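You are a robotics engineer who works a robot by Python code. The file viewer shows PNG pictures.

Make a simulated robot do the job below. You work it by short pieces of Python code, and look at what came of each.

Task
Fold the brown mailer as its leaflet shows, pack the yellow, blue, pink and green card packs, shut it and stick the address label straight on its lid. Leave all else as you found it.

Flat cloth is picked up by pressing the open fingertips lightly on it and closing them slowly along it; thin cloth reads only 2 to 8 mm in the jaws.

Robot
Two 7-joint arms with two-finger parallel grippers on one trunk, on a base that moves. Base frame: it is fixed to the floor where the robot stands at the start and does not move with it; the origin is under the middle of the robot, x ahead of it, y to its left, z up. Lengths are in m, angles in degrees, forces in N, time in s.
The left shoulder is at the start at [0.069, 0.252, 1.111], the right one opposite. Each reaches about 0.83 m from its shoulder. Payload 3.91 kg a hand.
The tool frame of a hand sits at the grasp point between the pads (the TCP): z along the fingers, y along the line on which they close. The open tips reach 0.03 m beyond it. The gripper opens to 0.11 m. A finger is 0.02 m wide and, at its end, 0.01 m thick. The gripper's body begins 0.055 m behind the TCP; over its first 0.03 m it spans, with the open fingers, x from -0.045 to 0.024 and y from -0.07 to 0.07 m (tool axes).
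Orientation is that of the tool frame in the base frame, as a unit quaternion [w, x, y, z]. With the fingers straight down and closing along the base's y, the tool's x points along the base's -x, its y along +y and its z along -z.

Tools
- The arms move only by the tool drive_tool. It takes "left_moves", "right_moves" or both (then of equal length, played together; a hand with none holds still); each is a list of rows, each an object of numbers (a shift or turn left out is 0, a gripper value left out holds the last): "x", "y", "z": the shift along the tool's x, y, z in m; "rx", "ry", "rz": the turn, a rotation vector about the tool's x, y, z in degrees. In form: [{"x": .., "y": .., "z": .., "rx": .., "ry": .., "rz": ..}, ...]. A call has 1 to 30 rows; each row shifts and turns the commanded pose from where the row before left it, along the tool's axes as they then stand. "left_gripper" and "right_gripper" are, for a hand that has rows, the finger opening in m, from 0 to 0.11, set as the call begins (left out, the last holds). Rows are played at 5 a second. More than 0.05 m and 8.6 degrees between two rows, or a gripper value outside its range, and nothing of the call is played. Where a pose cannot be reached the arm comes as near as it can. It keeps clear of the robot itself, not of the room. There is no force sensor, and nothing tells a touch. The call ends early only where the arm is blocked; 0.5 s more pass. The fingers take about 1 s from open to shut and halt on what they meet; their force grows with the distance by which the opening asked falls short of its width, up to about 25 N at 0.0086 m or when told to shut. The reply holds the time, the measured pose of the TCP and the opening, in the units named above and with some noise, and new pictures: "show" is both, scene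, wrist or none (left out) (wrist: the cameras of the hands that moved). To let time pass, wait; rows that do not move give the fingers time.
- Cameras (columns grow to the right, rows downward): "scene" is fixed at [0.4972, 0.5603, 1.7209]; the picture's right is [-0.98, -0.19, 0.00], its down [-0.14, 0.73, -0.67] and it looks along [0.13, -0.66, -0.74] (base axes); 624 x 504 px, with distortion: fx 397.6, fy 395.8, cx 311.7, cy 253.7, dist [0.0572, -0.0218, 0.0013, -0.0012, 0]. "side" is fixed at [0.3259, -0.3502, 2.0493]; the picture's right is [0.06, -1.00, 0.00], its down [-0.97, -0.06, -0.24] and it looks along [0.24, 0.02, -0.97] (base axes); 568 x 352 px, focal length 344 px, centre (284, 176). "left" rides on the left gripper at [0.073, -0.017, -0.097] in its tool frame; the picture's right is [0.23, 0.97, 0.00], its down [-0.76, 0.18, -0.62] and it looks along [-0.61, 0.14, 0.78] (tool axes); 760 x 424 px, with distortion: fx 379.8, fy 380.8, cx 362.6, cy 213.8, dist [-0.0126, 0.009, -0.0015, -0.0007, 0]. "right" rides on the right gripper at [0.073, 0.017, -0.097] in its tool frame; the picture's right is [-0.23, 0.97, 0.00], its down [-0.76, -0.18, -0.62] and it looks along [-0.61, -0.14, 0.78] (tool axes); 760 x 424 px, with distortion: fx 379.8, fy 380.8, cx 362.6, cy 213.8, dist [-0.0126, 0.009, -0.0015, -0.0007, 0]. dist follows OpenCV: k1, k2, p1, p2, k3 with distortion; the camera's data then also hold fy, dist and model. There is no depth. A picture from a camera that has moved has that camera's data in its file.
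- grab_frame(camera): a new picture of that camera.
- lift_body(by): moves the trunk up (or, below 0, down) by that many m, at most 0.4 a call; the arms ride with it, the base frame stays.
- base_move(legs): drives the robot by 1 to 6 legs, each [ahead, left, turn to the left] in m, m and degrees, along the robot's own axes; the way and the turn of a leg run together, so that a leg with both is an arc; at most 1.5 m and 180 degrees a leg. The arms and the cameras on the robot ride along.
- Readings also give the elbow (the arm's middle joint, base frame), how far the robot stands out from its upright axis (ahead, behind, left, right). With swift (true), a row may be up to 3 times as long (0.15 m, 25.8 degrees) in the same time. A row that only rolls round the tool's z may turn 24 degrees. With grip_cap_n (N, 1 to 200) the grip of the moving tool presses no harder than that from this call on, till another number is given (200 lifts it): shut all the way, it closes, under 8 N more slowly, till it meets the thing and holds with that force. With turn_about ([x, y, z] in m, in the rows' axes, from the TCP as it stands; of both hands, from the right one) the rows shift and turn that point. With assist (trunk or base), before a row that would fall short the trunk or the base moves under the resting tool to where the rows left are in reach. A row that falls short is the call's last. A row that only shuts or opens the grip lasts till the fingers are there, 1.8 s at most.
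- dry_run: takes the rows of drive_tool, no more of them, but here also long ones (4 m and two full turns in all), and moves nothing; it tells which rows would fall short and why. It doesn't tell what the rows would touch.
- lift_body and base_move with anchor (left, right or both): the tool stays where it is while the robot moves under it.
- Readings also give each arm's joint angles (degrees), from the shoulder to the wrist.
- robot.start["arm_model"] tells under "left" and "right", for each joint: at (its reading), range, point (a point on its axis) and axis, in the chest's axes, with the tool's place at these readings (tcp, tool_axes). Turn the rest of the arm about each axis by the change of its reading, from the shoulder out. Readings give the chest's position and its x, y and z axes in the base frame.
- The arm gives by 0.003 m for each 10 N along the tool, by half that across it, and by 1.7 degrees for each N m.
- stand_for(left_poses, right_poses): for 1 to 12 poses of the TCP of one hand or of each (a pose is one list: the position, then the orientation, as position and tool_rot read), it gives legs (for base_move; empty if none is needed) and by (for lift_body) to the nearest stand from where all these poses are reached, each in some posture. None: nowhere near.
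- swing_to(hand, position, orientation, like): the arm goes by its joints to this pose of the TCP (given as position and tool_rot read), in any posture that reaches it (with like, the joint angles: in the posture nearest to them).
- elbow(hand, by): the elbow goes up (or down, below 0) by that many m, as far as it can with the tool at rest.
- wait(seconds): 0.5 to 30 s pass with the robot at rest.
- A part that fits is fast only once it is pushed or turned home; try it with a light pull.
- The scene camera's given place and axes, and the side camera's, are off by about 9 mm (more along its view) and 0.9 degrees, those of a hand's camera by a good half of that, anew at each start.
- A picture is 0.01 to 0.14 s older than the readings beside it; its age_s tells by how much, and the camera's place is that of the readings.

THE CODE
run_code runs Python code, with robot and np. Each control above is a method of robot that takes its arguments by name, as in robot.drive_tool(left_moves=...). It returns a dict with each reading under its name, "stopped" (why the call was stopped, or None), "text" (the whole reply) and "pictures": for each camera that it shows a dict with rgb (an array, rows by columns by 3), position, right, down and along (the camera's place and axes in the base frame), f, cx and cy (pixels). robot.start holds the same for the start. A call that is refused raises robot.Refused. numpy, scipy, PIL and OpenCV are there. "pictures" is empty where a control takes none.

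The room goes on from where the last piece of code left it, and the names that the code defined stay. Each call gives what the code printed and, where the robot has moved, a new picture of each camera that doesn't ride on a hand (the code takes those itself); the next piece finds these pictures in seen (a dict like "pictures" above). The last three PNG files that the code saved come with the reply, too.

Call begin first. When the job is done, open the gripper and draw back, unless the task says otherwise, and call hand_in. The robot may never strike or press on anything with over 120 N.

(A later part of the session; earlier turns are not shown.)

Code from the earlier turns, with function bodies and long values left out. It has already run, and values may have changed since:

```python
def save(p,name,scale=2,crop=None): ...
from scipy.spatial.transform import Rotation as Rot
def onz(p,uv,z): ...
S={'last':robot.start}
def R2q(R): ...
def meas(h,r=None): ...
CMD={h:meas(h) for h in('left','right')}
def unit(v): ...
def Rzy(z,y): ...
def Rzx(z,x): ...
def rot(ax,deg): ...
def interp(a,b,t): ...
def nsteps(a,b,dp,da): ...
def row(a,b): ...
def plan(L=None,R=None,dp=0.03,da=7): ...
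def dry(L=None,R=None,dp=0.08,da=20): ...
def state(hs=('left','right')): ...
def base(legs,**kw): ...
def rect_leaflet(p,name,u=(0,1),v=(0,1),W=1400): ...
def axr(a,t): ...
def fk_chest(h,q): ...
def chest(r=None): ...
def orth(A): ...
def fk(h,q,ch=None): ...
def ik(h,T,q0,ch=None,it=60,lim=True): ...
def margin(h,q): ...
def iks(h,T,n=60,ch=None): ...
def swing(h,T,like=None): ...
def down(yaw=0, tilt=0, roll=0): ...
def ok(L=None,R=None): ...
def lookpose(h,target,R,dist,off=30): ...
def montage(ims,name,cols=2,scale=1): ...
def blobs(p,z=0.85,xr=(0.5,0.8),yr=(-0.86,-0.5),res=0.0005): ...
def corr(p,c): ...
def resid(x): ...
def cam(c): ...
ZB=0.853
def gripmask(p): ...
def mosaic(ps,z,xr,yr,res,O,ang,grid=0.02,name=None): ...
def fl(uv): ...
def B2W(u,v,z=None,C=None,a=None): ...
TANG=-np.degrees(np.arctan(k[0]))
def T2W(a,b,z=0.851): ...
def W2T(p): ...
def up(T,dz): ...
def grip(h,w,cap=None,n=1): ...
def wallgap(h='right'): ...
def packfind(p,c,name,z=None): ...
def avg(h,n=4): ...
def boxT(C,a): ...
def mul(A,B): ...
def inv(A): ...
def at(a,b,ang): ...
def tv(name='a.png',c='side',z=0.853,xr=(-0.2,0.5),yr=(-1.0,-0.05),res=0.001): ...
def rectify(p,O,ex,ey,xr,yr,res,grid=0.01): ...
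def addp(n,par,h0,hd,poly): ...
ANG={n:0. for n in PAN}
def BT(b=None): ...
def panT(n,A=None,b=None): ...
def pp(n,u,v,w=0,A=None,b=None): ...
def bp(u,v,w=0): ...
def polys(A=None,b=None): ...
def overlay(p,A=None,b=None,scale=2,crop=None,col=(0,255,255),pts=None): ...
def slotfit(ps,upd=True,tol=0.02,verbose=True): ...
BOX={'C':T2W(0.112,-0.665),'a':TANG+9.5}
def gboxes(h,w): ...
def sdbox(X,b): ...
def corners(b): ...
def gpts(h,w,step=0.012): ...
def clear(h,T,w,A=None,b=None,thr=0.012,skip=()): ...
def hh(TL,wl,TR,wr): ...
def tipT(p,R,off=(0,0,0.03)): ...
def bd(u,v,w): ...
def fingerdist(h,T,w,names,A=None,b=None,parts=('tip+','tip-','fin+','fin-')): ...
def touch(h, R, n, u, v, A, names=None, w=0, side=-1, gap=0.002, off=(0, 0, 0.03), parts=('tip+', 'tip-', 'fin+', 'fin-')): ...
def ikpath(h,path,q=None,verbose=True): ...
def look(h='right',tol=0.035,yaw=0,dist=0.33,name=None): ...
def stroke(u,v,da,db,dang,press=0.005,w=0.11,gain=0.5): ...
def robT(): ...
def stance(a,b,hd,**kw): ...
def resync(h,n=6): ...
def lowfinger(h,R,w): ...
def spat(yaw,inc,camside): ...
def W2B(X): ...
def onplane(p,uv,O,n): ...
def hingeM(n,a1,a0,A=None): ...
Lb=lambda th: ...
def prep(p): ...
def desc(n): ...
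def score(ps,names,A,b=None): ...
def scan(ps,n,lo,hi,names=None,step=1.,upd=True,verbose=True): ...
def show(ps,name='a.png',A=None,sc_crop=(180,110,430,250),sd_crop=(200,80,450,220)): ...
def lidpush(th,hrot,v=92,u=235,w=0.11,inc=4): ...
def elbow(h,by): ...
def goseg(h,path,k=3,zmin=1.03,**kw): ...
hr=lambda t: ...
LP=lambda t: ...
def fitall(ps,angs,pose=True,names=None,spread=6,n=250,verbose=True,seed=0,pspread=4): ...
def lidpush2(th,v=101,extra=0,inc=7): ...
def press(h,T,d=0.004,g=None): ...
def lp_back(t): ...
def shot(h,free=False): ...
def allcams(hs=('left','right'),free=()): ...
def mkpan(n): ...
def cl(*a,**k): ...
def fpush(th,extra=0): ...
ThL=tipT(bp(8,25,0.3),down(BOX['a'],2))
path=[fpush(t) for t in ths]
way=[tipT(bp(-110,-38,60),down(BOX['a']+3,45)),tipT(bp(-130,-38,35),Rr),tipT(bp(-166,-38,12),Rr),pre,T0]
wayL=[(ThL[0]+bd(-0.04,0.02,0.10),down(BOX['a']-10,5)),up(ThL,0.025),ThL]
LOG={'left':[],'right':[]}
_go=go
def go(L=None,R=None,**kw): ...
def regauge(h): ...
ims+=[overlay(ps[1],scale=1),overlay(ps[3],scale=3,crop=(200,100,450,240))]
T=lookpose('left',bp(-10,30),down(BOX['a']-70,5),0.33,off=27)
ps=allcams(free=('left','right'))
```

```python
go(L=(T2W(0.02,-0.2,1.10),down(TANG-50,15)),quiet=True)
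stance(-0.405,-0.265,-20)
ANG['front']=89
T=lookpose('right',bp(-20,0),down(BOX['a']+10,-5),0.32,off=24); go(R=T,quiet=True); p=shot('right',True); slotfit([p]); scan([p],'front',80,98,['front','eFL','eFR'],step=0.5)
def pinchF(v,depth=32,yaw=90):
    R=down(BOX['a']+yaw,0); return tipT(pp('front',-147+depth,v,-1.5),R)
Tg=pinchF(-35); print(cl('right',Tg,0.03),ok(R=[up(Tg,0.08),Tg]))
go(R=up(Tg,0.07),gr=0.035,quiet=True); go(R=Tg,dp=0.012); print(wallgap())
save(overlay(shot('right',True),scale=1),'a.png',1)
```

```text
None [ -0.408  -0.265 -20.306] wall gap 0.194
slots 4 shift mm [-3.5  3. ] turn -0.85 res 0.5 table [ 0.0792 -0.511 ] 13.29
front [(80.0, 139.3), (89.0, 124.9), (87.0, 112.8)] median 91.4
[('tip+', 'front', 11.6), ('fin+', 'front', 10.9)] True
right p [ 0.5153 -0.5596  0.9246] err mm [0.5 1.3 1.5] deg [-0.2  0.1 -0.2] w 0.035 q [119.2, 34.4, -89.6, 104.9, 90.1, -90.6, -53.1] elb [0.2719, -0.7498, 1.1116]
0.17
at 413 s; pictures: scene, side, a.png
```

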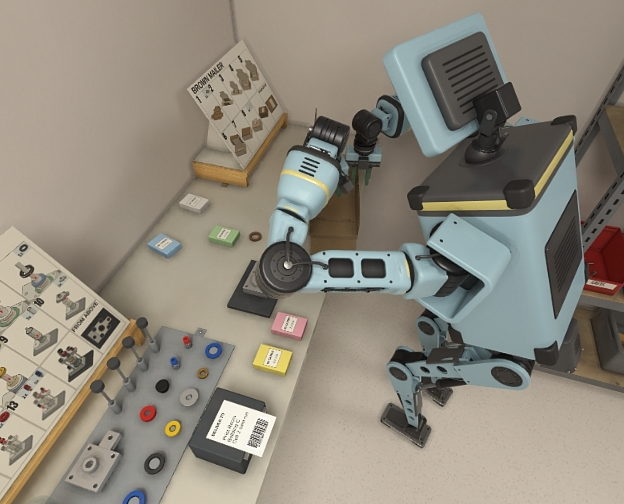

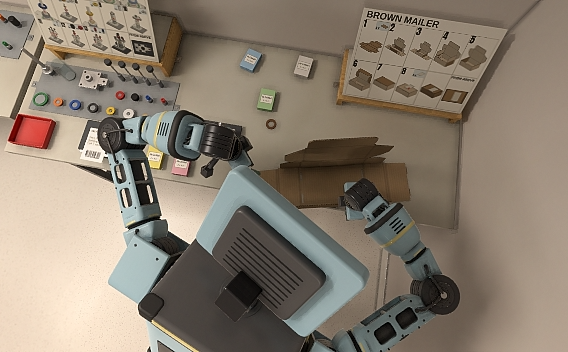

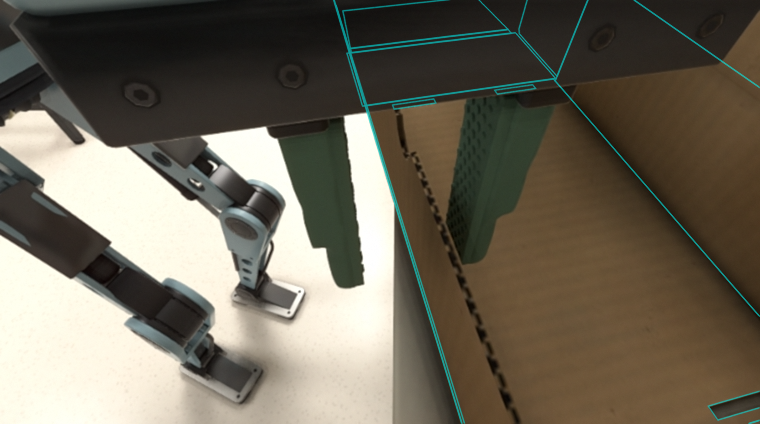

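```python
p=shot('right',True); E=[W2B(onz(p,fl(uv),ZB+0.072)) for uv in [(419,176),(465,284),(512,410)]]; print(np.round(E,1))
ue=np.mean([e[0] for e in E]); ANG['front']=90+np.degrees(np.arcsin((ue+74.5)/73)); print(ANG['front'])
Tg=tipT(bp((ue-74.5)/2+0.5,-35,40),down(BOX['a']+90,0)); go(R=Tg,dp=0.005,quiet=True)
w=grip('right',0.0,cap=200,n=2)
rel=mul(inv(BT()),CMD['right']); tgt={'C':T2W(0.09,-0.47),'a':TANG-12}
path=[mul(BT({'C':BOX['C']+(tgt['C']-BOX['C'])*s,'a':BOX['a']+(tgt['a']-BOX['a'])*s}),rel) for s in(0.25,0.5,0.75,1)]
if 0.0005<w<0.005 and ok(R=path):
    go(R=path,dp=0.008,da=2); BOX.update(tgt)
    grip('right',0.035); go(R=up(CMD['right'],0.07),dp=0.015,quiet=True)
    T=lookpose('right',bp(-20,0),down(BOX['a']+10,-5),0.32,off=24); go(R=T,gr=0.11,quiet=True); p=shot('right',True); slotfit([p])
    show([shot('left',True),p,cam('scene'),cam('side')],sd_crop=(200,100,450,240),sc_crop=(200,130,450,270))
```

```text
[[-76.3 -24.9  72. ]
 [-74.9 -67.1  72. ]
 [-75.3 -99.2  72. ]]
89.20236752035353
right width 0.0025 
right p [ 0.526  -0.4849  0.9247] err mm [-0.6  1.6  1.7] deg [-0.3 -0.4  0.1] w 0.0025 q [118.3, 24.5, -89.4, 104.5, 89.4, -90.6, -18.5] elb [0.3154, -0.7102, 1.1148]
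right width 0.0346 
slots 4 shift mm [-2.1  0.2] turn -0.69 res 0.8 table [ 0.088  -0.4694] -12.69
at 423 s; pictures: scene, side, a.png
```

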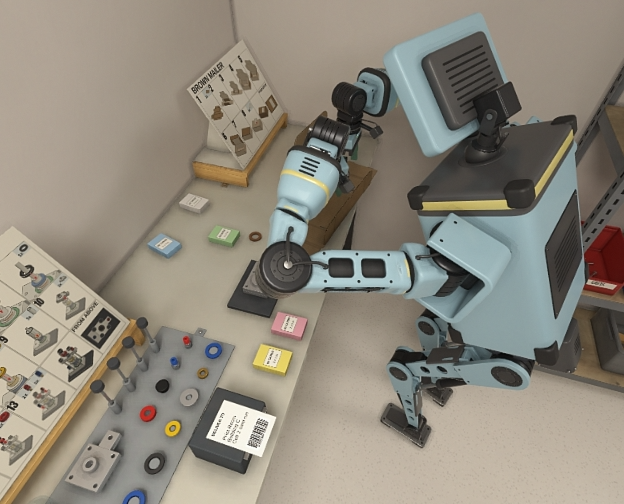

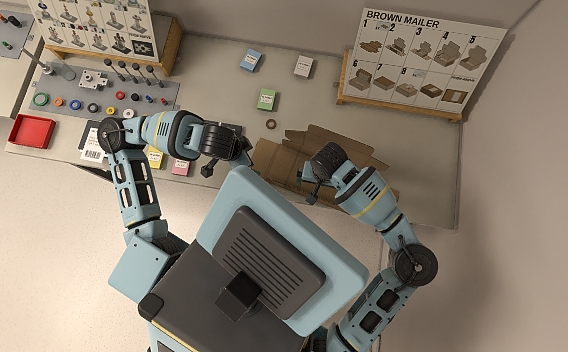

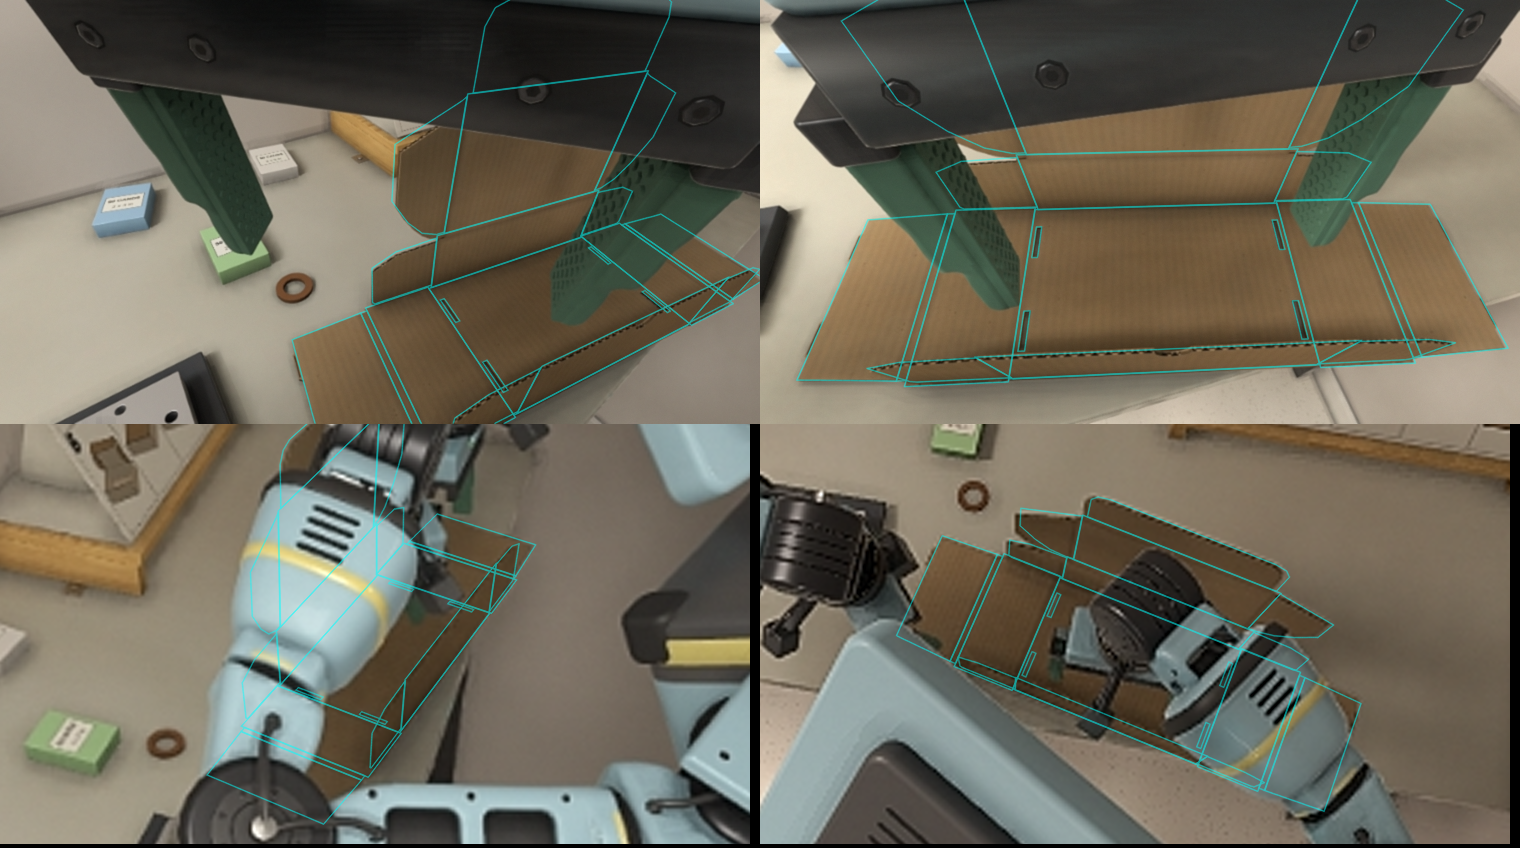

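```python
HAND={'L':'left','R':'right'}; OTHER={'left':'right','right':'left'}; SG={'L':1,'R':-1}
def earpush(n,th,extra=0,r=52,inc=48):
    sg=SG[n[-1]]; fb=1 if n[1]=='B' else -1; h=HAND[n[-1]]
    psi=np.radians(np.interp(th,[10,70],[0,24]) if fb==1 else 4); i=np.radians(inc)
    R=Rzx(bd(np.sin(psi)*np.cos(i),-sg*np.cos(psi)*np.cos(i),-np.sin(i)),bd(-1,0,0)); A=dict(ANG,**{n:th})
    T=touch(h,R,n,fb*104,sg*(113+r),A,[n],gap=0.003); return (T[0]-panT(n,A)[1][:,2]*extra,T[1])
def hhx(h,T,w,To,wo): return hh(T,w,To,wo) if h=='left' else hh(To,wo,T,w)
def holdpose(h): return tipT(bp(2,(38 if h=='left' else -38),0.3),down(BOX['a'],2))
ETH=[0,12,24,36,48,60,72,84,96,106,115,123]
for n in('eBL','eFL','eBR','eFR'):
    h=HAND[n[-1]]; Th=holdpose(OTHER[h]); print(n)
    A0=dict(ANG); 
    if n[1]=='F': A0['eB'+n[-1]]=90
    for t in (0,36,72,96,128):
        T=earpush(n,t); print('  ',t,[c for c in cl(h,T,0,dict(A0,**{n:t})) if c[1]!=n or c[0][:3] not in('tip','fin')],hhx(h,T,0,Th,0.11)[0],end=' ')
        q,k=ik(h,T,[125,40,-95,100,90,-50,60]); print(k,np.round(q),np.round(W2T(fk(h,q)[2][3]),2))
```

```text
eBL
   0 [('body', 'dustL', 1.3)] 0.141 True [112.  45. -91.  83. 120. -56.  34.] [0.06 0.06 1.08]
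   36 [('body', 'dustL', 1.0)] 0.129 True [113.  52. -93.  99. 107. -46.  48.] [0.05 0.1  1.09]
   72 [] 0.102 True [117.  53. -99. 113.  82. -39.  75.] [0.04 0.1  1.1 ]
   96 [] 0.077 True [117.  49. -99. 114.  78. -39.  82.] [0.05 0.08 1.1 ]
   128 [] 0.05 True [118.  45. -99. 111.  76. -39.  86.] [0.06 0.06 1.1 ]
eFL
   0 [] 0.14 True [115.  64. -98. 129.  94. -41.  67.] [0.01 0.16 1.09]
   36 [] 0.13 True [114.  61. -96. 122.  99. -43.  61.] [0.02 0.14 1.09]
   72 [] 0.102 True [114.  55. -95. 115. 100. -43.  61.] [0.04 0.12 1.09]
   96 [] 0.08 True [114.  51. -95. 113.  99. -43.  63.] [0.05 0.09 1.09]
   128 [] 0.054 True [114.  47. -96. 112.  96. -42.  68.] [0.06 0.07 1.09]
eBR
   0 [('body', 'dustR', 1.0)] 0.141 True [112.  30. -88.  50. 128. -78.   6.] [-0.2  -0.76  1.08]
   36 [('body', 'dustR', 1.7)] 0.129 True [112.  43. -89.  74. 124. -64.  15.] [-0.26 -0.81  1.08]
   72 [] 0.102 True [113.  51. -92.  94. 112. -49.  31.] [-0.29 -0.83  1.08]
   96 [] 0.077 True [113.  49. -92.  98. 108. -47.  36.] [-0.29 -0.82  1.09]
   128 [] 0.051 True [113.  46. -93.  98. 105. -46.  41.] [-0.27 -0.82  1.09]
eFR
   0 [] 0.14 True [112.  64. -93. 108. 121. -58.  25.] [-0.37 -0.85  1.09]
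   36 [] 0.13 True [112.  59. -92. 101. 122. -60.  23.] [-0.34 -0.84  1.09]
   72 [] 0.103 True [112.  53. -91.  96. 122. -60.  24.] [-0.31 -0.83  1.08]
   96 [] 0.08 True [112.  50. -91.  95. 121. -58.  27.] [-0.29 -0.83  1.08]
   128 [] 0.054 True [112.  48. -92.  97. 119. -56.  31.] [-0.28 -0.82  1.08]
at 423 s; pictures: none, as the robot has not moved
```

```python
def K_(h): return h[0].upper()
def goh(h,T,g=None,**kw):
    if g is not None: kw['g'+h[0]]=g
    kw.setdefault('quiet',True); return go(**{K_(h):T},**kw)
def safe(h,path,w,A=None,thr=0.004,skip=(),wo=0.11,hmin=0.015):
    prev=CMD[h]; bad=[]
    for T in path:
        n=nsteps(prev,T,0.02,10)
        for j in range(n):
            X=interp(prev,T,(j+1)/n); c=cl(h,X,w,A,thr=thr,skip=skip); d=hhx(h,X,w,CMD[OTHER[h]],S['last'][OTHER[h]+'_width'])
            if c: bad+=c
            if d[0]<hmin: bad.append(('hands',)+d)
        prev=T
    if bad: print('NOT CLEAR',sorted(set(bad),key=str)[:8]); return False
    return ok(**{K_(h):path})
EP=lambda n,t,extra=0: earpush(n,t,extra,r=55,inc=39)
def earfold(n,tmax,t0=0):
    h=HAND[n[-1]]
    ts=[t for t in ETH if t0<t<tmax-3]+[tmax]
    okk=goseg(h,[EP(n,t) for t in ts],k=6,dp=0.01,zmin=0.98); robot.wait(seconds=0.5)
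    goseg(h,[EP(n,t) for t in (tmax-10,tmax-22,tmax-35,tmax-48,tmax-58)],k=6,dp=0.012,zmin=0.98)
    ANG[n]=tmax-42
    return okk
n='eBL'; h='left'
print([cl(h,EP(n,t),0,dict(ANG,eBL=t),skip=(n,)) for t in(0,24,48,123)])
Th=holdpose('right')
if safe('right',[(Th[0]+bd(-0.01,0,0.11),Th[1]),up(Th,0.025)],0.11):
    goh('right',(Th[0]+bd(-0.01,0,0.11),Th[1]),0.11); press('right',Th,0.006)
    T0=EP(n,0,0.012); pre=(T0[0]-T0[1][:,2]*0.06+[0,0,0.02],T0[1])
    if safe(h,[up(pre,0.05),pre,T0],0):
        goh(h,up(pre,0.05),0.0); goh(h,[pre,T0],dp=0.015)
        earfold(n,126)
        ps=allcams(); show(ps,sd_crop=(200,100,450,240),sc_crop=(200,130,450,270))
```

```text
[[], [], [], [('cam', 'eFL', 11.6)]]
right p [ 0.5961 -0.5109  0.8832] err mm [1.4 1.7 5.9] deg [-0.2 -0.3 -0.1] w 0.1092 q [119.7, 18.5, -98.2, 87.1, 89.2, -81.1, 61.1] elb [0.3394, -0.6864, 1.1147]
left p [ 0.6557 -0.3738  0.9063] err mm [-1.5  2.8  2.6] deg [-0.6 -0.   0.3] w 0.0 q [93.9, 48.6, -75.3, 115.0, 66.6, -41.6, 83.1] elb [0.6205, 0.0817, 1.0156]
left p [ 0.6798 -0.3241  0.9024] err mm [-2.3  0.1 -1.1] deg [-0.2 -0.2  0. ] w 0.0 q [94.0, 56.9, -75.6, 114.7, 78.6, -38.3, 70.4] elb [0.6059, 0.1238, 1.0346]
at 443 s; pictures: scene, side, a.png
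```

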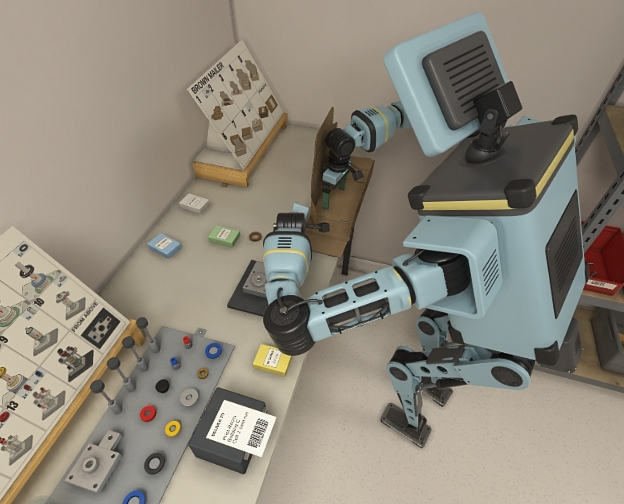

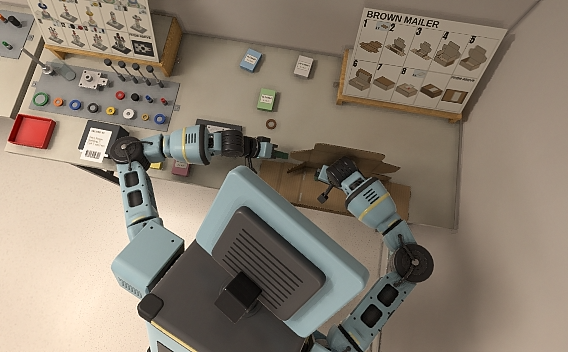

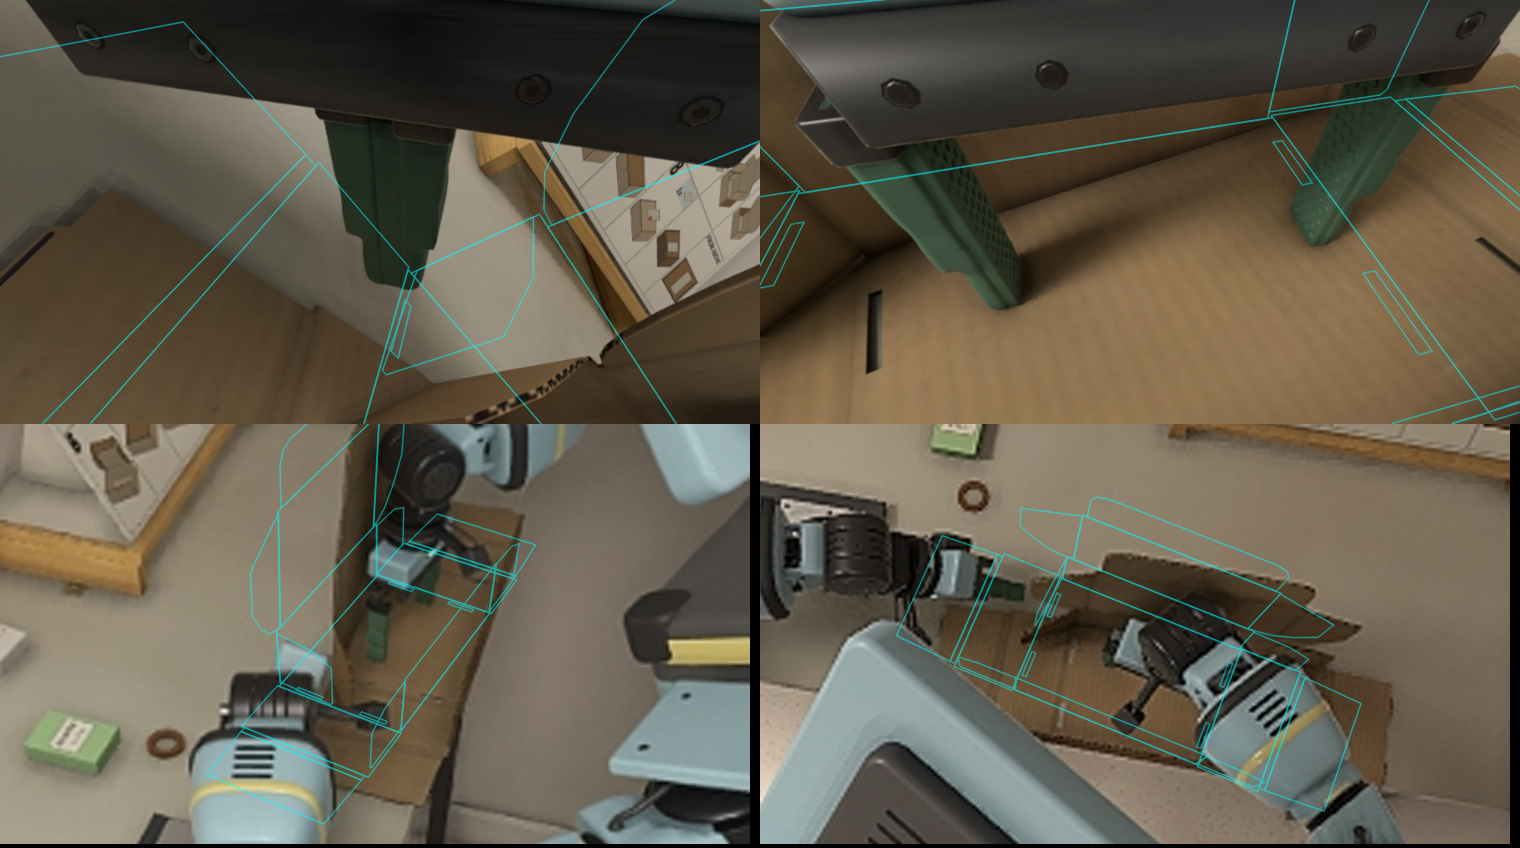

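```python
pr=ps[1]
a_=onz(pr,fl((875-760,290)),ZB); b_=onz(pr,fl((873-760,373)),ZB); c_=onz(pr,fl((1480-760,239)),ZB)
print(W2T(a_),W2T(b_),W2T(c_))
ang=np.degrees(np.arctan2(*(a_-c_)[[1,0]]))-90; BOX['a']=ang; BOX['C']=(a_+c_)/2-rot([0,0,1],ang)@[0.0548,0,0]
print(W2T(BOX['C']),ang-TANG); ANG.update(eBL=30,back=92)
fitall(ps,['eBL','back','lid'],n=120,spread=5,pspread=2); show(ps,sd_crop=(200,100,450,240),sc_crop=(200,130,450,270)); print(W2B(CMD['right'][0]),avg('right',2))
```

```text
[ 0.1152 -0.4041  0.853 ] [ 0.083  -0.4034  0.853 ] [ 0.0319 -0.6227  0.853 ]
[ 0.0223 -0.4939  0.853 ] -20.868374440271584
fit 1095 {'eBL': 0.5, 'back': 83.5, 'lid': 10.2} table [ 0.0564 -0.5186] -0.8
[23.9525 12.2728 24.2817] (array([ 0.092 , -0.4796,  5.7183]), array([-0.1905, -0.4099, -0.1001]))
at 444 s; pictures: scene, side, a.png
```

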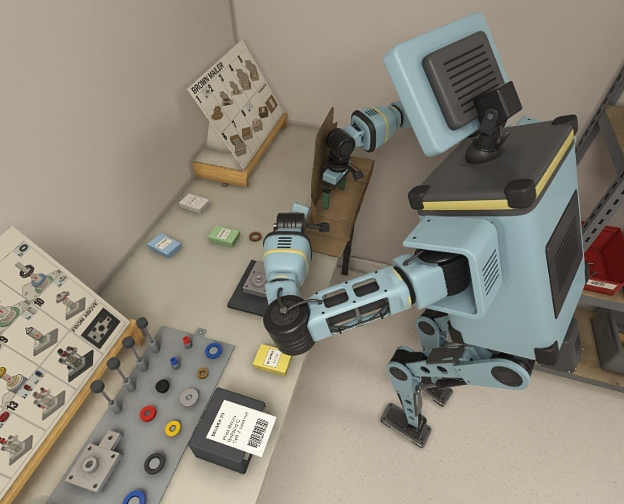

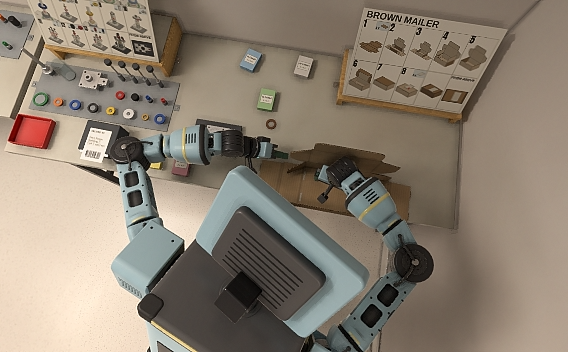

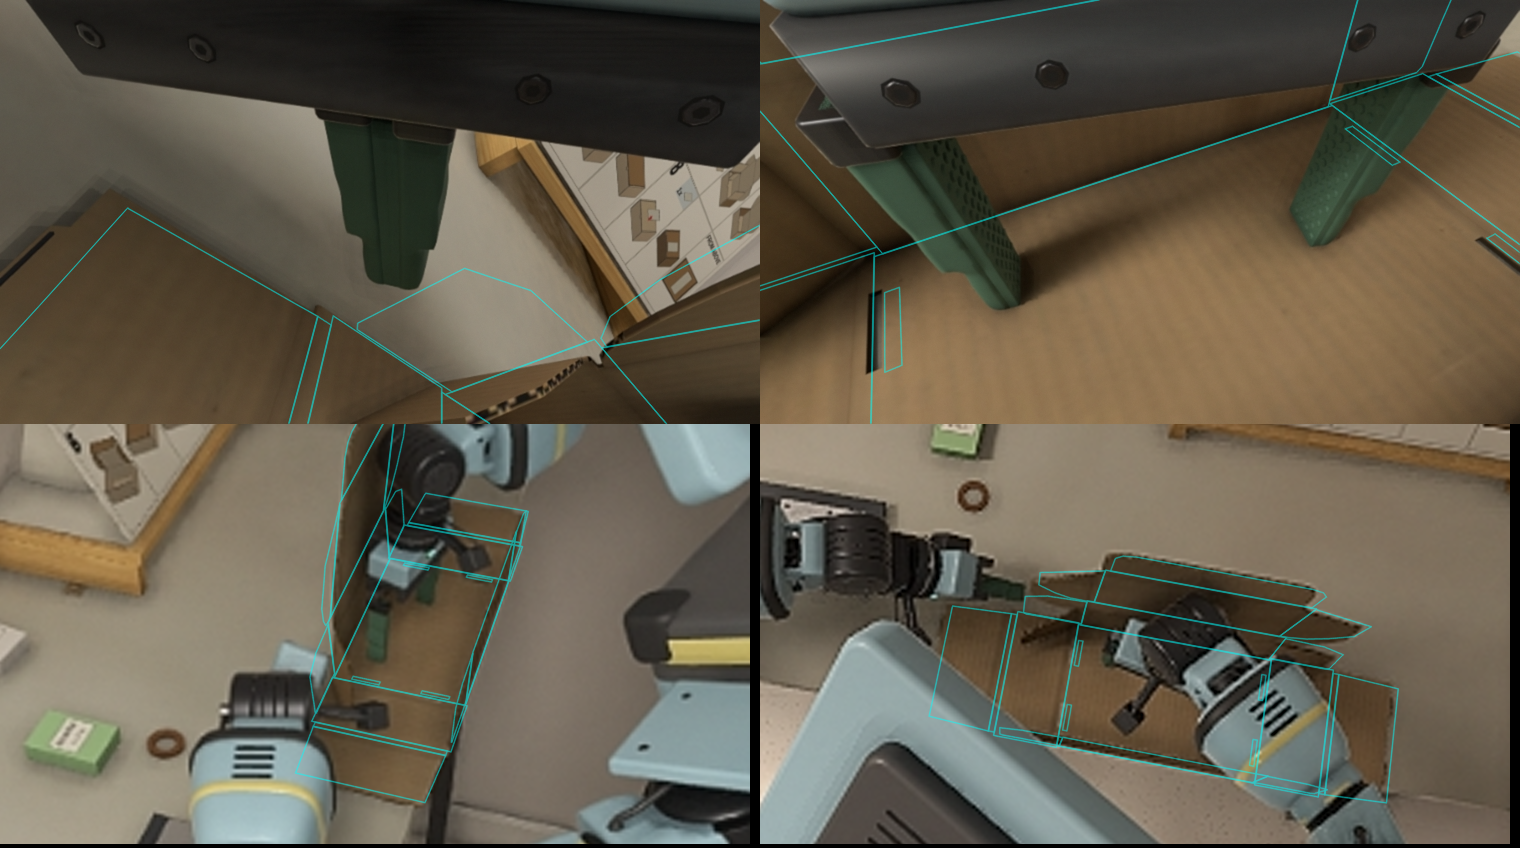

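```python
BOX['C']=T2W(0.058,-0.513); BOX['a']=TANG-1.2; ANG.update(eBL=38,back=86,lid=3)
goh('left',(T2W(0.08,-0.2,1.06),down(TANG-50,20)))
goh('right',up(CMD['right'],0.016),dp=0.005); T=CMD['right']; goh('right',[(T[0]+bd(-0.025,0,0.01),T[1]),(T[0]+bd(-0.035,0,0.10),T[1])],dp=0.012)
def lookR(dist=0.32,yaw=10,tol=0.03,v=0):
    T=lookpose('right',bp(-20,v),down(BOX['a']+yaw,-5),dist,off=24); goh('right',T,0.11); p=shot('right',True); slotfit([p],tol=tol); return p
p=lookR(); regauge('left'); regauge('right'); p=shot('right',True); slotfit([p])
ps=[shot('left',True),p,cam('scene'),cam('side')]; fitall(ps,['eBL','back','lid','front'],pose=False,n=80,spread=3); show(ps,sd_crop=(200,100,450,240),sc_crop=(200,130,450,270))
```

```text
slots 4 shift mm [ 0.4 -2.1] turn 0.18 res 0.8 table [ 0.0583 -0.5151] -1.02
regauge left 11 [-1.5  0.2 -0. ] [-0.04 -0.    0.02]
regauge right 19 [0.3 0.4 1.5] [-0.08 -0.03 -0.03]
slots 4 shift mm [0.9 0. ] turn 0.03 res 0.2 table [ 0.0593 -0.5151] -0.99
fit 1612 {'eBL': 33.5, 'back': 95.1, 'lid': -4.1, 'front': 78.4} table [ 0.0593 -0.5151] -1.0
at 451 s; pictures: scene, side, a.png
```

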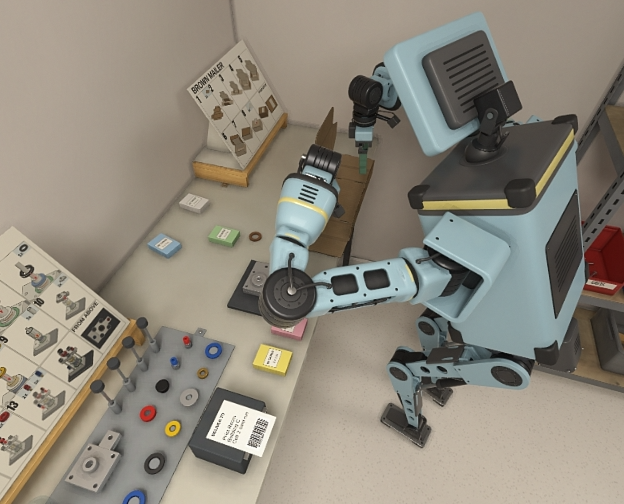

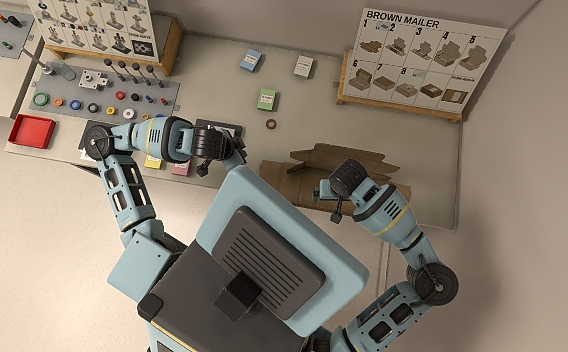

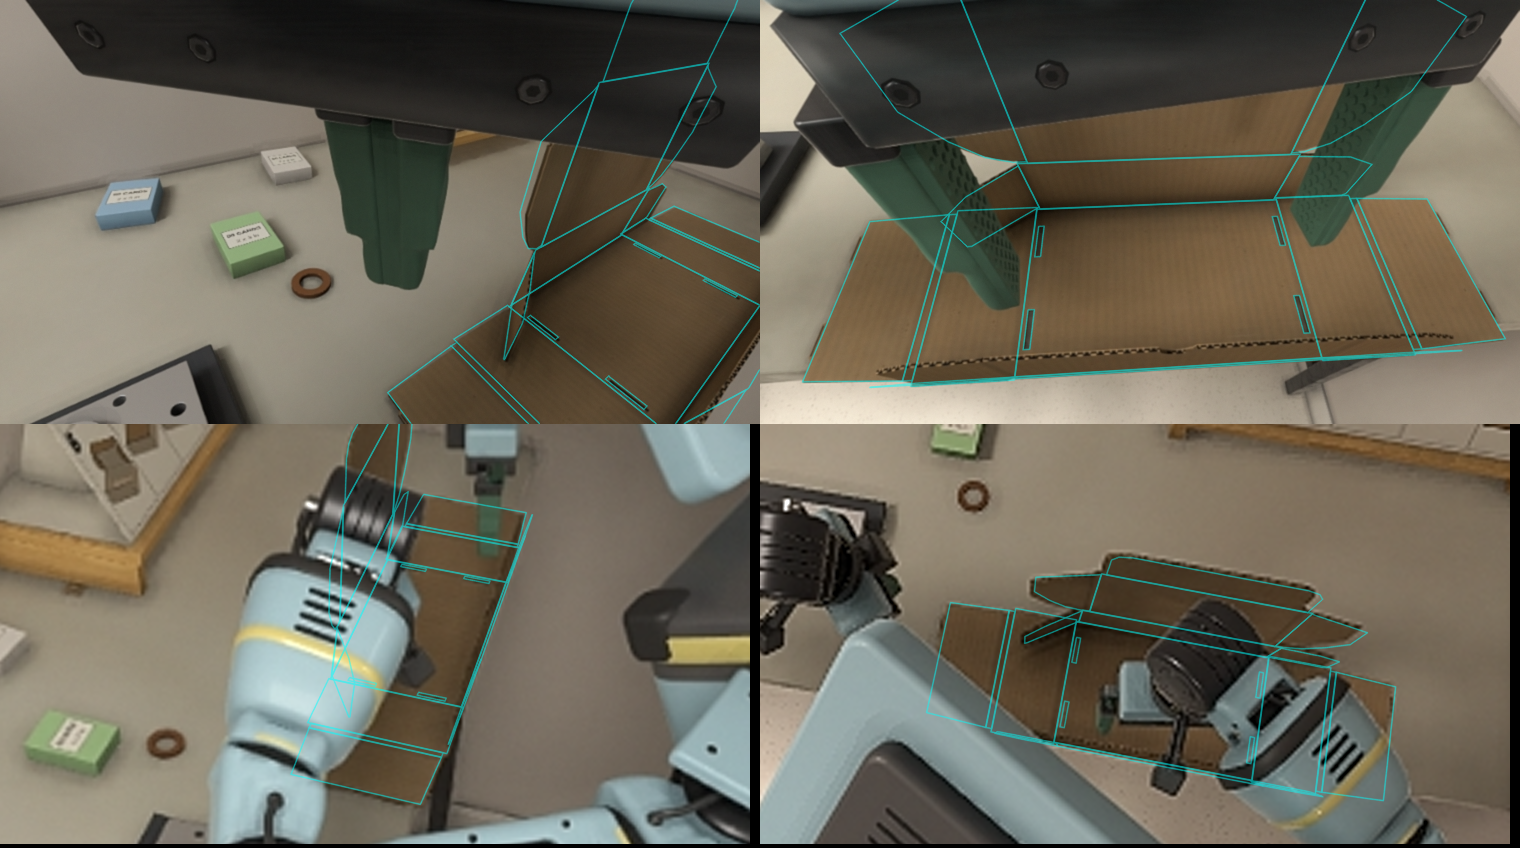

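```python
ANG['front']=89.2
def slidebox(a,b,hd,v=-35,h='right',yaw=90):
    Tg=tipT(pp('front',-147+32,v,-1.0),down(BOX['a']+yaw,0))
    if not safe(h,[up(Tg,0.075),Tg],0.04): return False
    goh(h,up(Tg,0.075),0.04); goh(h,Tg,dp=0.012); w=grip(h,0.0,cap=200,n=2)
    rel=mul(inv(BT()),CMD[h]); tgt={'C':T2W(a,b),'a':TANG+hd}
    path=[mul(BT({'C':BOX['C']+(tgt['C']-BOX['C'])*s,'a':BOX['a']+(tgt['a']-BOX['a'])*s}),rel) for s in(0.25,0.5,0.75,1)]
    good=0.0005<w<0.005 and ok(**{K_(h):path})
    if good: goh(h,path,dp=0.008,da=2); BOX.update(tgt)
    grip(h,0.035); goh(h,up(CMD[h],0.07),dp=0.015); return good
slidebox(0.09,-0.47,-12); p=lookR()
T=lookpose('left',bp(45,140,15),down(BOX['a']-60,35),0.19,off=22)
if safe('left',[T],0.11): goh('left',T,0.11); pl=shot('left',True); montage([pl['rgb'][::-1,::-1],overlay(pl,scale=1)],'a.png',1,1.5)
```

```text
right width 0.0026 
right width 0.0344 
slots 4 shift mm [-2.2 -1.4] turn -0.43 res 0.2 table [ 0.0876 -0.4709] -12.43
at 467 s; pictures: scene, side, a.png
```

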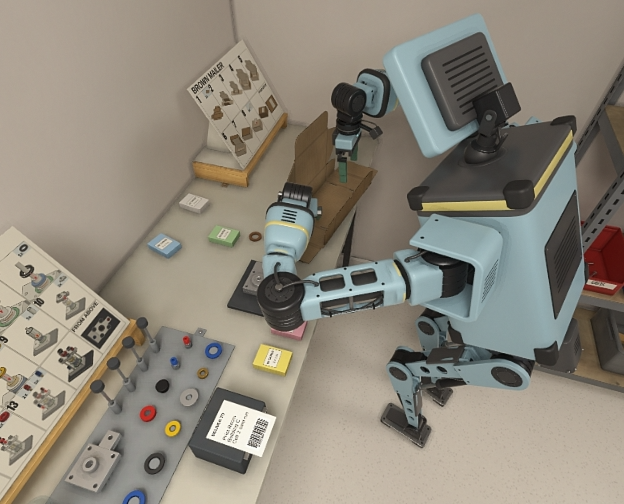

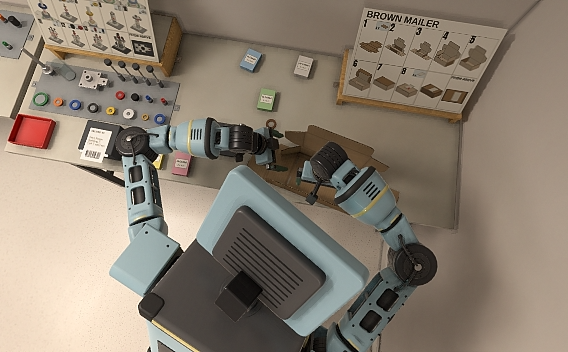

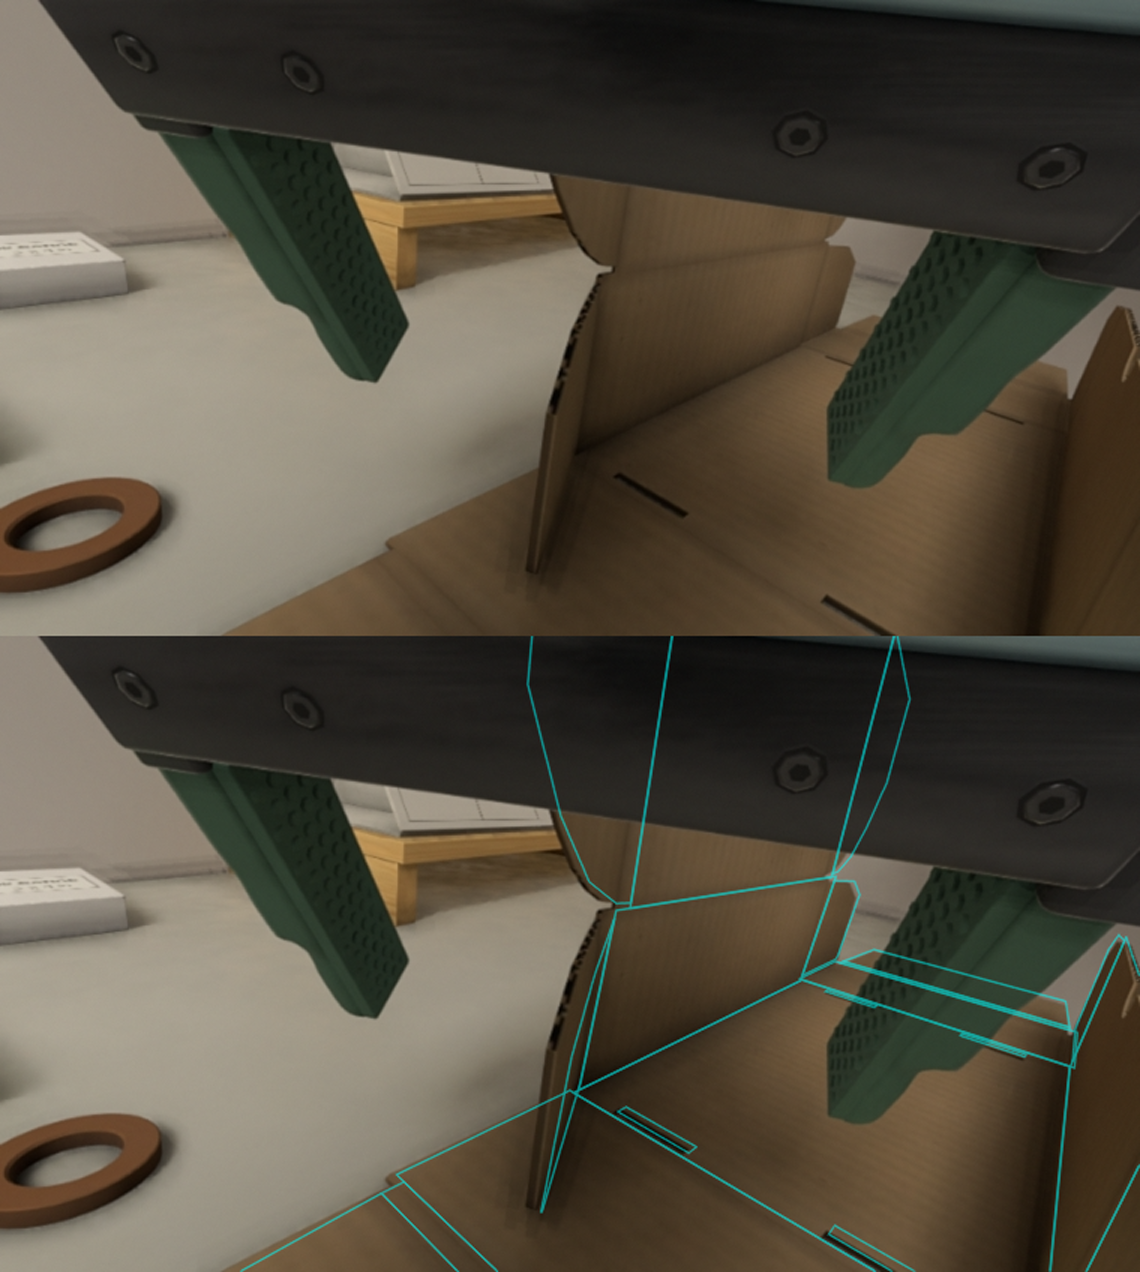

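```python
ANG.update(back=91,lid=1,eBL=31)
def bracepose(h,u,v=10,z=0.3,tilt=12):
    s=1 if h=='right' else -1
    return tipT(bp(u,v*s,z),down(BOX['a']+90*s,tilt),(0.0105,0,0.03))
def brace(h,u,d=0.006,v=10):
    w=[bracepose(h,-8,v,100),bracepose(h,-3,v,22)]
    if not safe(h,w,0.085,thr=0.002): return False
    goh(h,w[0],0.085); goh(h,w[1],dp=0.015); goh(h,bracepose(h,0,v,8),0.11,dp=0.005); goh(h,bracepose(h,u,v,4),dp=0.003); goh(h,bracepose(h,u,v,0.3-d*1000),dp=0.003,quiet=False); return True
def unbrace(h,v=10):
    goh(h,up(CMD[h],0.014),dp=0.004); goh(h,bracepose(h,-2,v,20),0.085,dp=0.006); goh(h,bracepose(h,-8,v,105),dp=0.015)
def EP(n,th,extra=0,r=56,inc=39):
    sg=SG[n[-1]]; fb=1 if n[1]=='B' else -1; h=HAND[n[-1]]; zz=np.interp(th,[0,125],[24,38])
    psi=np.radians(np.interp(th,[10,70],[0,24]) if fb==1 else 4); i=np.radians(inc)
    R=Rzx(bd(np.sin(psi)*np.cos(i),-sg*np.cos(psi)*np.cos(i),-np.sin(i)),bd(-1,0,0)); A=dict(ANG,**{n:th})
    T=touch(h,R,n,fb*(74+zz),sg*(113+r),A,[n],gap=0.003); return (T[0]-panT(n,A)[1][:,2]*extra,T[1])
goh('left',(T2W(0.10,-0.2,1.04),down(TANG-60,25)),0.0)
n='eBL'; h='left'
print([ (cl(h,EP(n,t),0,dict(ANG,eBL=t),skip=(n,)),hhx(h,EP(n,t),0,bracepose('right',4),0.11)[0]) for t in(31,60,90,128)])
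if brace('right',4):
    T0=EP(n,31,0.012); pre=(T0[0]-T0[1][:,2]*0.06+[0,0,0.02],T0[1])
    if safe(h,[up(pre,0.04),pre,T0],0):
        goh(h,up(pre,0.04)); goh(h,[pre,T0],dp=0.015); ims=[]
        for t in (35,55,75):
            goh(h,[EP(n,t-10),EP(n,t)] if t>35 else EP(n,t),dp=0.008,quiet=False); A=dict(ANG,**{n:t}); ims+=[overlay(shot('left'),A,scale=1),overlay(shot('right'),A,scale=1)]
        montage(ims,'a.png',2)
```

```text
[([], np.float64(0.13)), ([], np.float64(0.115)), ([], np.float64(0.09)), ([], np.float64(0.058))]
right p [ 0.6139 -0.4651  0.8834] err mm [-0.4  0.9  4.6] deg [ 0.  -0.1 -0.1] w 0.1096 q [113.3, 16.7, -87.1, 84.1, 90.2, -80.2, -31.2] elb [0.3478, -0.6799, 1.0713]
left p [ 0.7146 -0.3145  0.9005] err mm [-0.8  0.   1.1] deg [0.2 0.1 0.1] w 0.0 q [97.5, 54.9, -76.4, 100.6, 107.9, -44.8, 42.9] elb [0.614, 0.1139, 1.0367]
left p [ 0.692  -0.3174  0.9035] err mm [0.2 1.  2.1] deg [-0.   0.1  0.3] w 0.0 q [98.8, 57.5, -79.9, 110.4, 92.4, -37.6, 59.4] elb [0.6123, 0.1251, 1.0438]
left p [ 0.6719 -0.3274  0.9052] err mm [-0.1  1.9  1.8] deg [-0.2 -0.1 -0. ] w 0.0 q [99.0, 57.0, -81.2, 116.9, 75.1, -36.4, 76.4] elb [0.6116, 0.1249, 1.0442]
at 492 s; pictures: scene, side, a.png
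```

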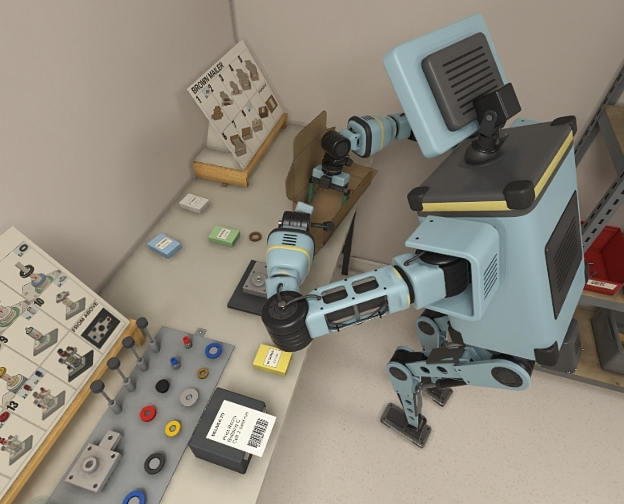

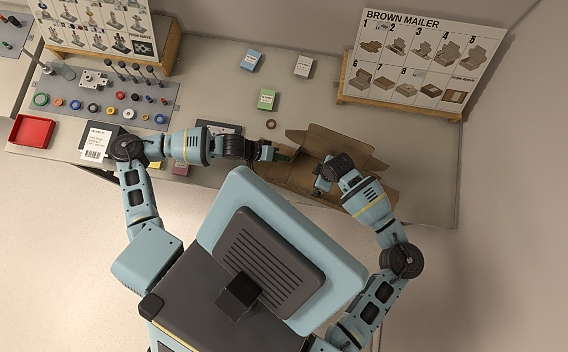

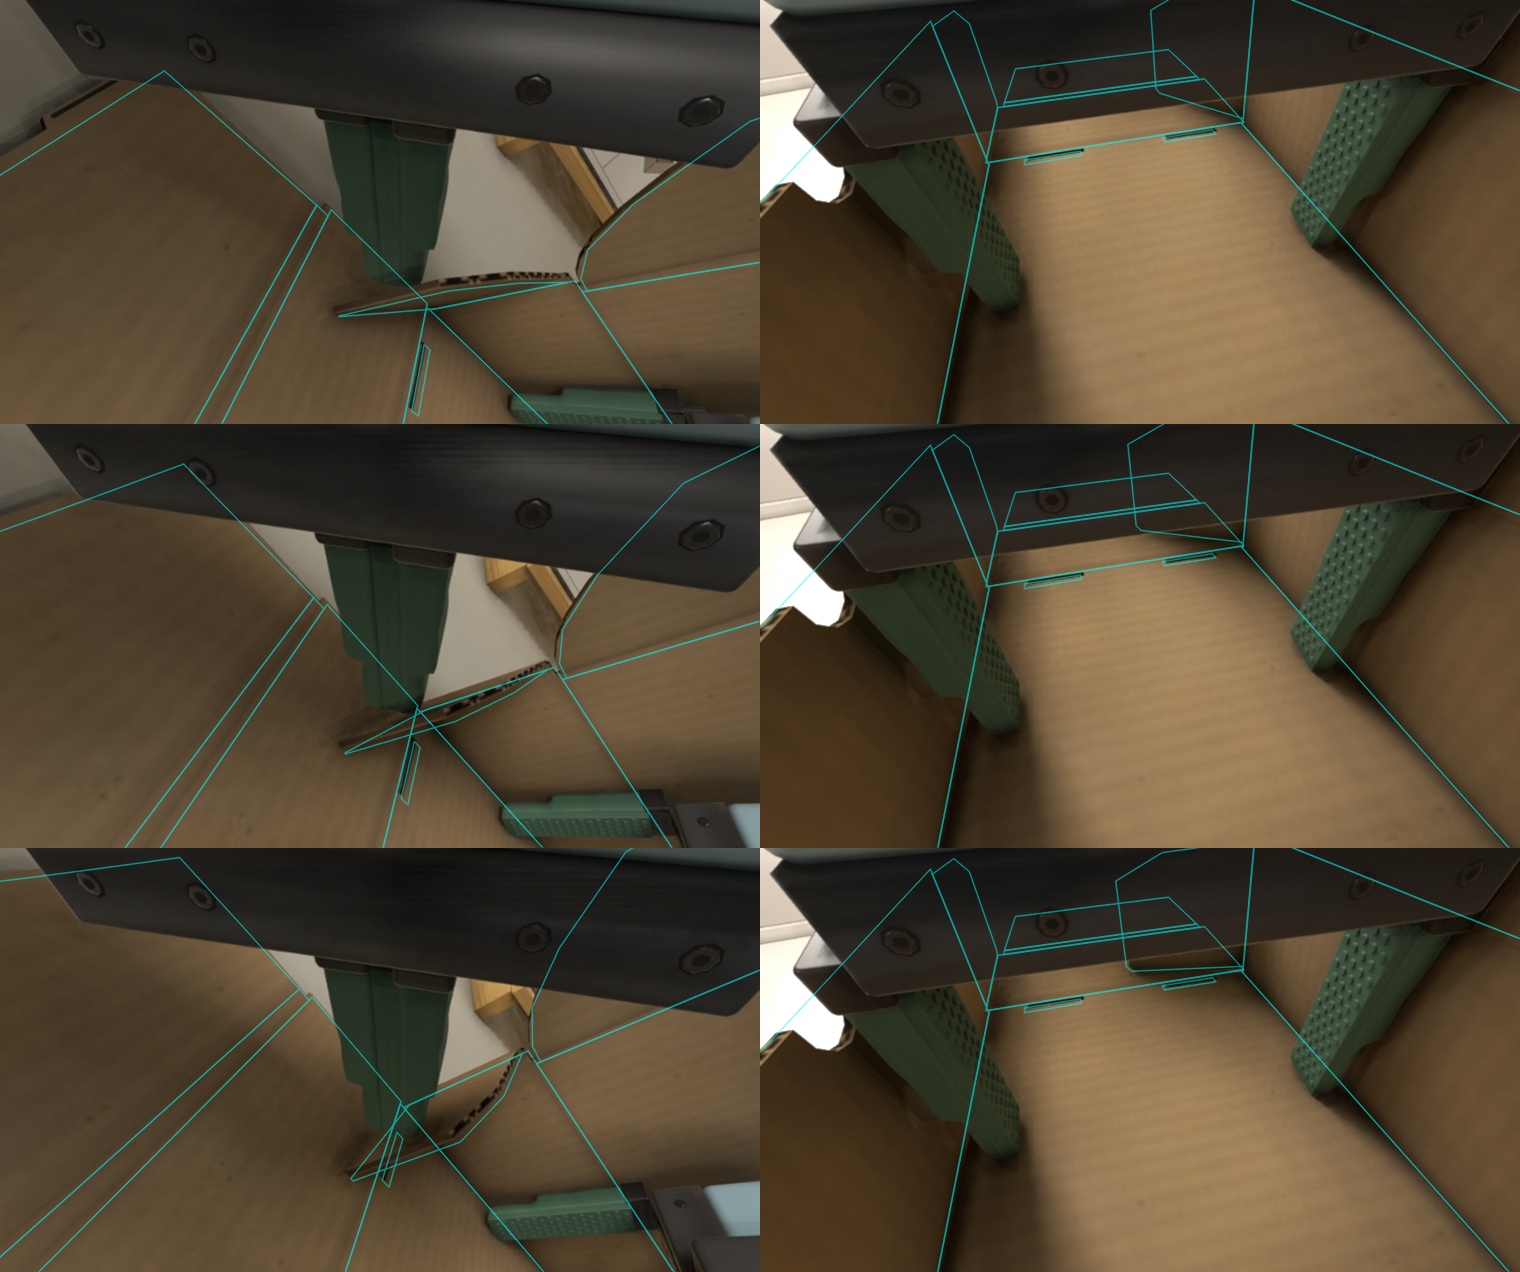

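```python
def perr(h): return np.linalg.norm(meas(h)[0]-CMD[h][0])*1000
def stepfold(h,poses,lim=5.0,dp=0.008):
    for T in poses:
        if S['last'][h+'_elbow'][2]<0.98 and W2T(S['last'][h+'_elbow'])[0]>-0.12: elbow(h,0.06)
        if not goh(h,T,dp=dp): return False
        if perr(h)>lim: print('RESISTANCE',h,np.round((meas(h)[0]-CMD[h][0])*1000,1)); return False
        if h=='right' and wallgap()<0.09: print('WALL',wallgap()); return False
    return True
ims=[]
if stepfold(h,[EP(n,t) for t in (84,92,100)]):
    ims+=[overlay(shot('right'),dict(ANG,**{n:100}),scale=1)]
    if stepfold(h,[EP(n,t) for t in (108,116,122,127)]):
        ims+=[overlay(shot('right'),dict(ANG,**{n:123}),scale=1)]
        stepfold(h,[EP(n,t) for t in (116,104,92,80,70)],dp=0.012); ANG[n]=90
        ims+=[overlay(shot('left'),scale=1),overlay(shot('right'),scale=1)]
montage(ims,'a.png',2)
```

```text
at 504 s; pictures: scene, side, a.png
```

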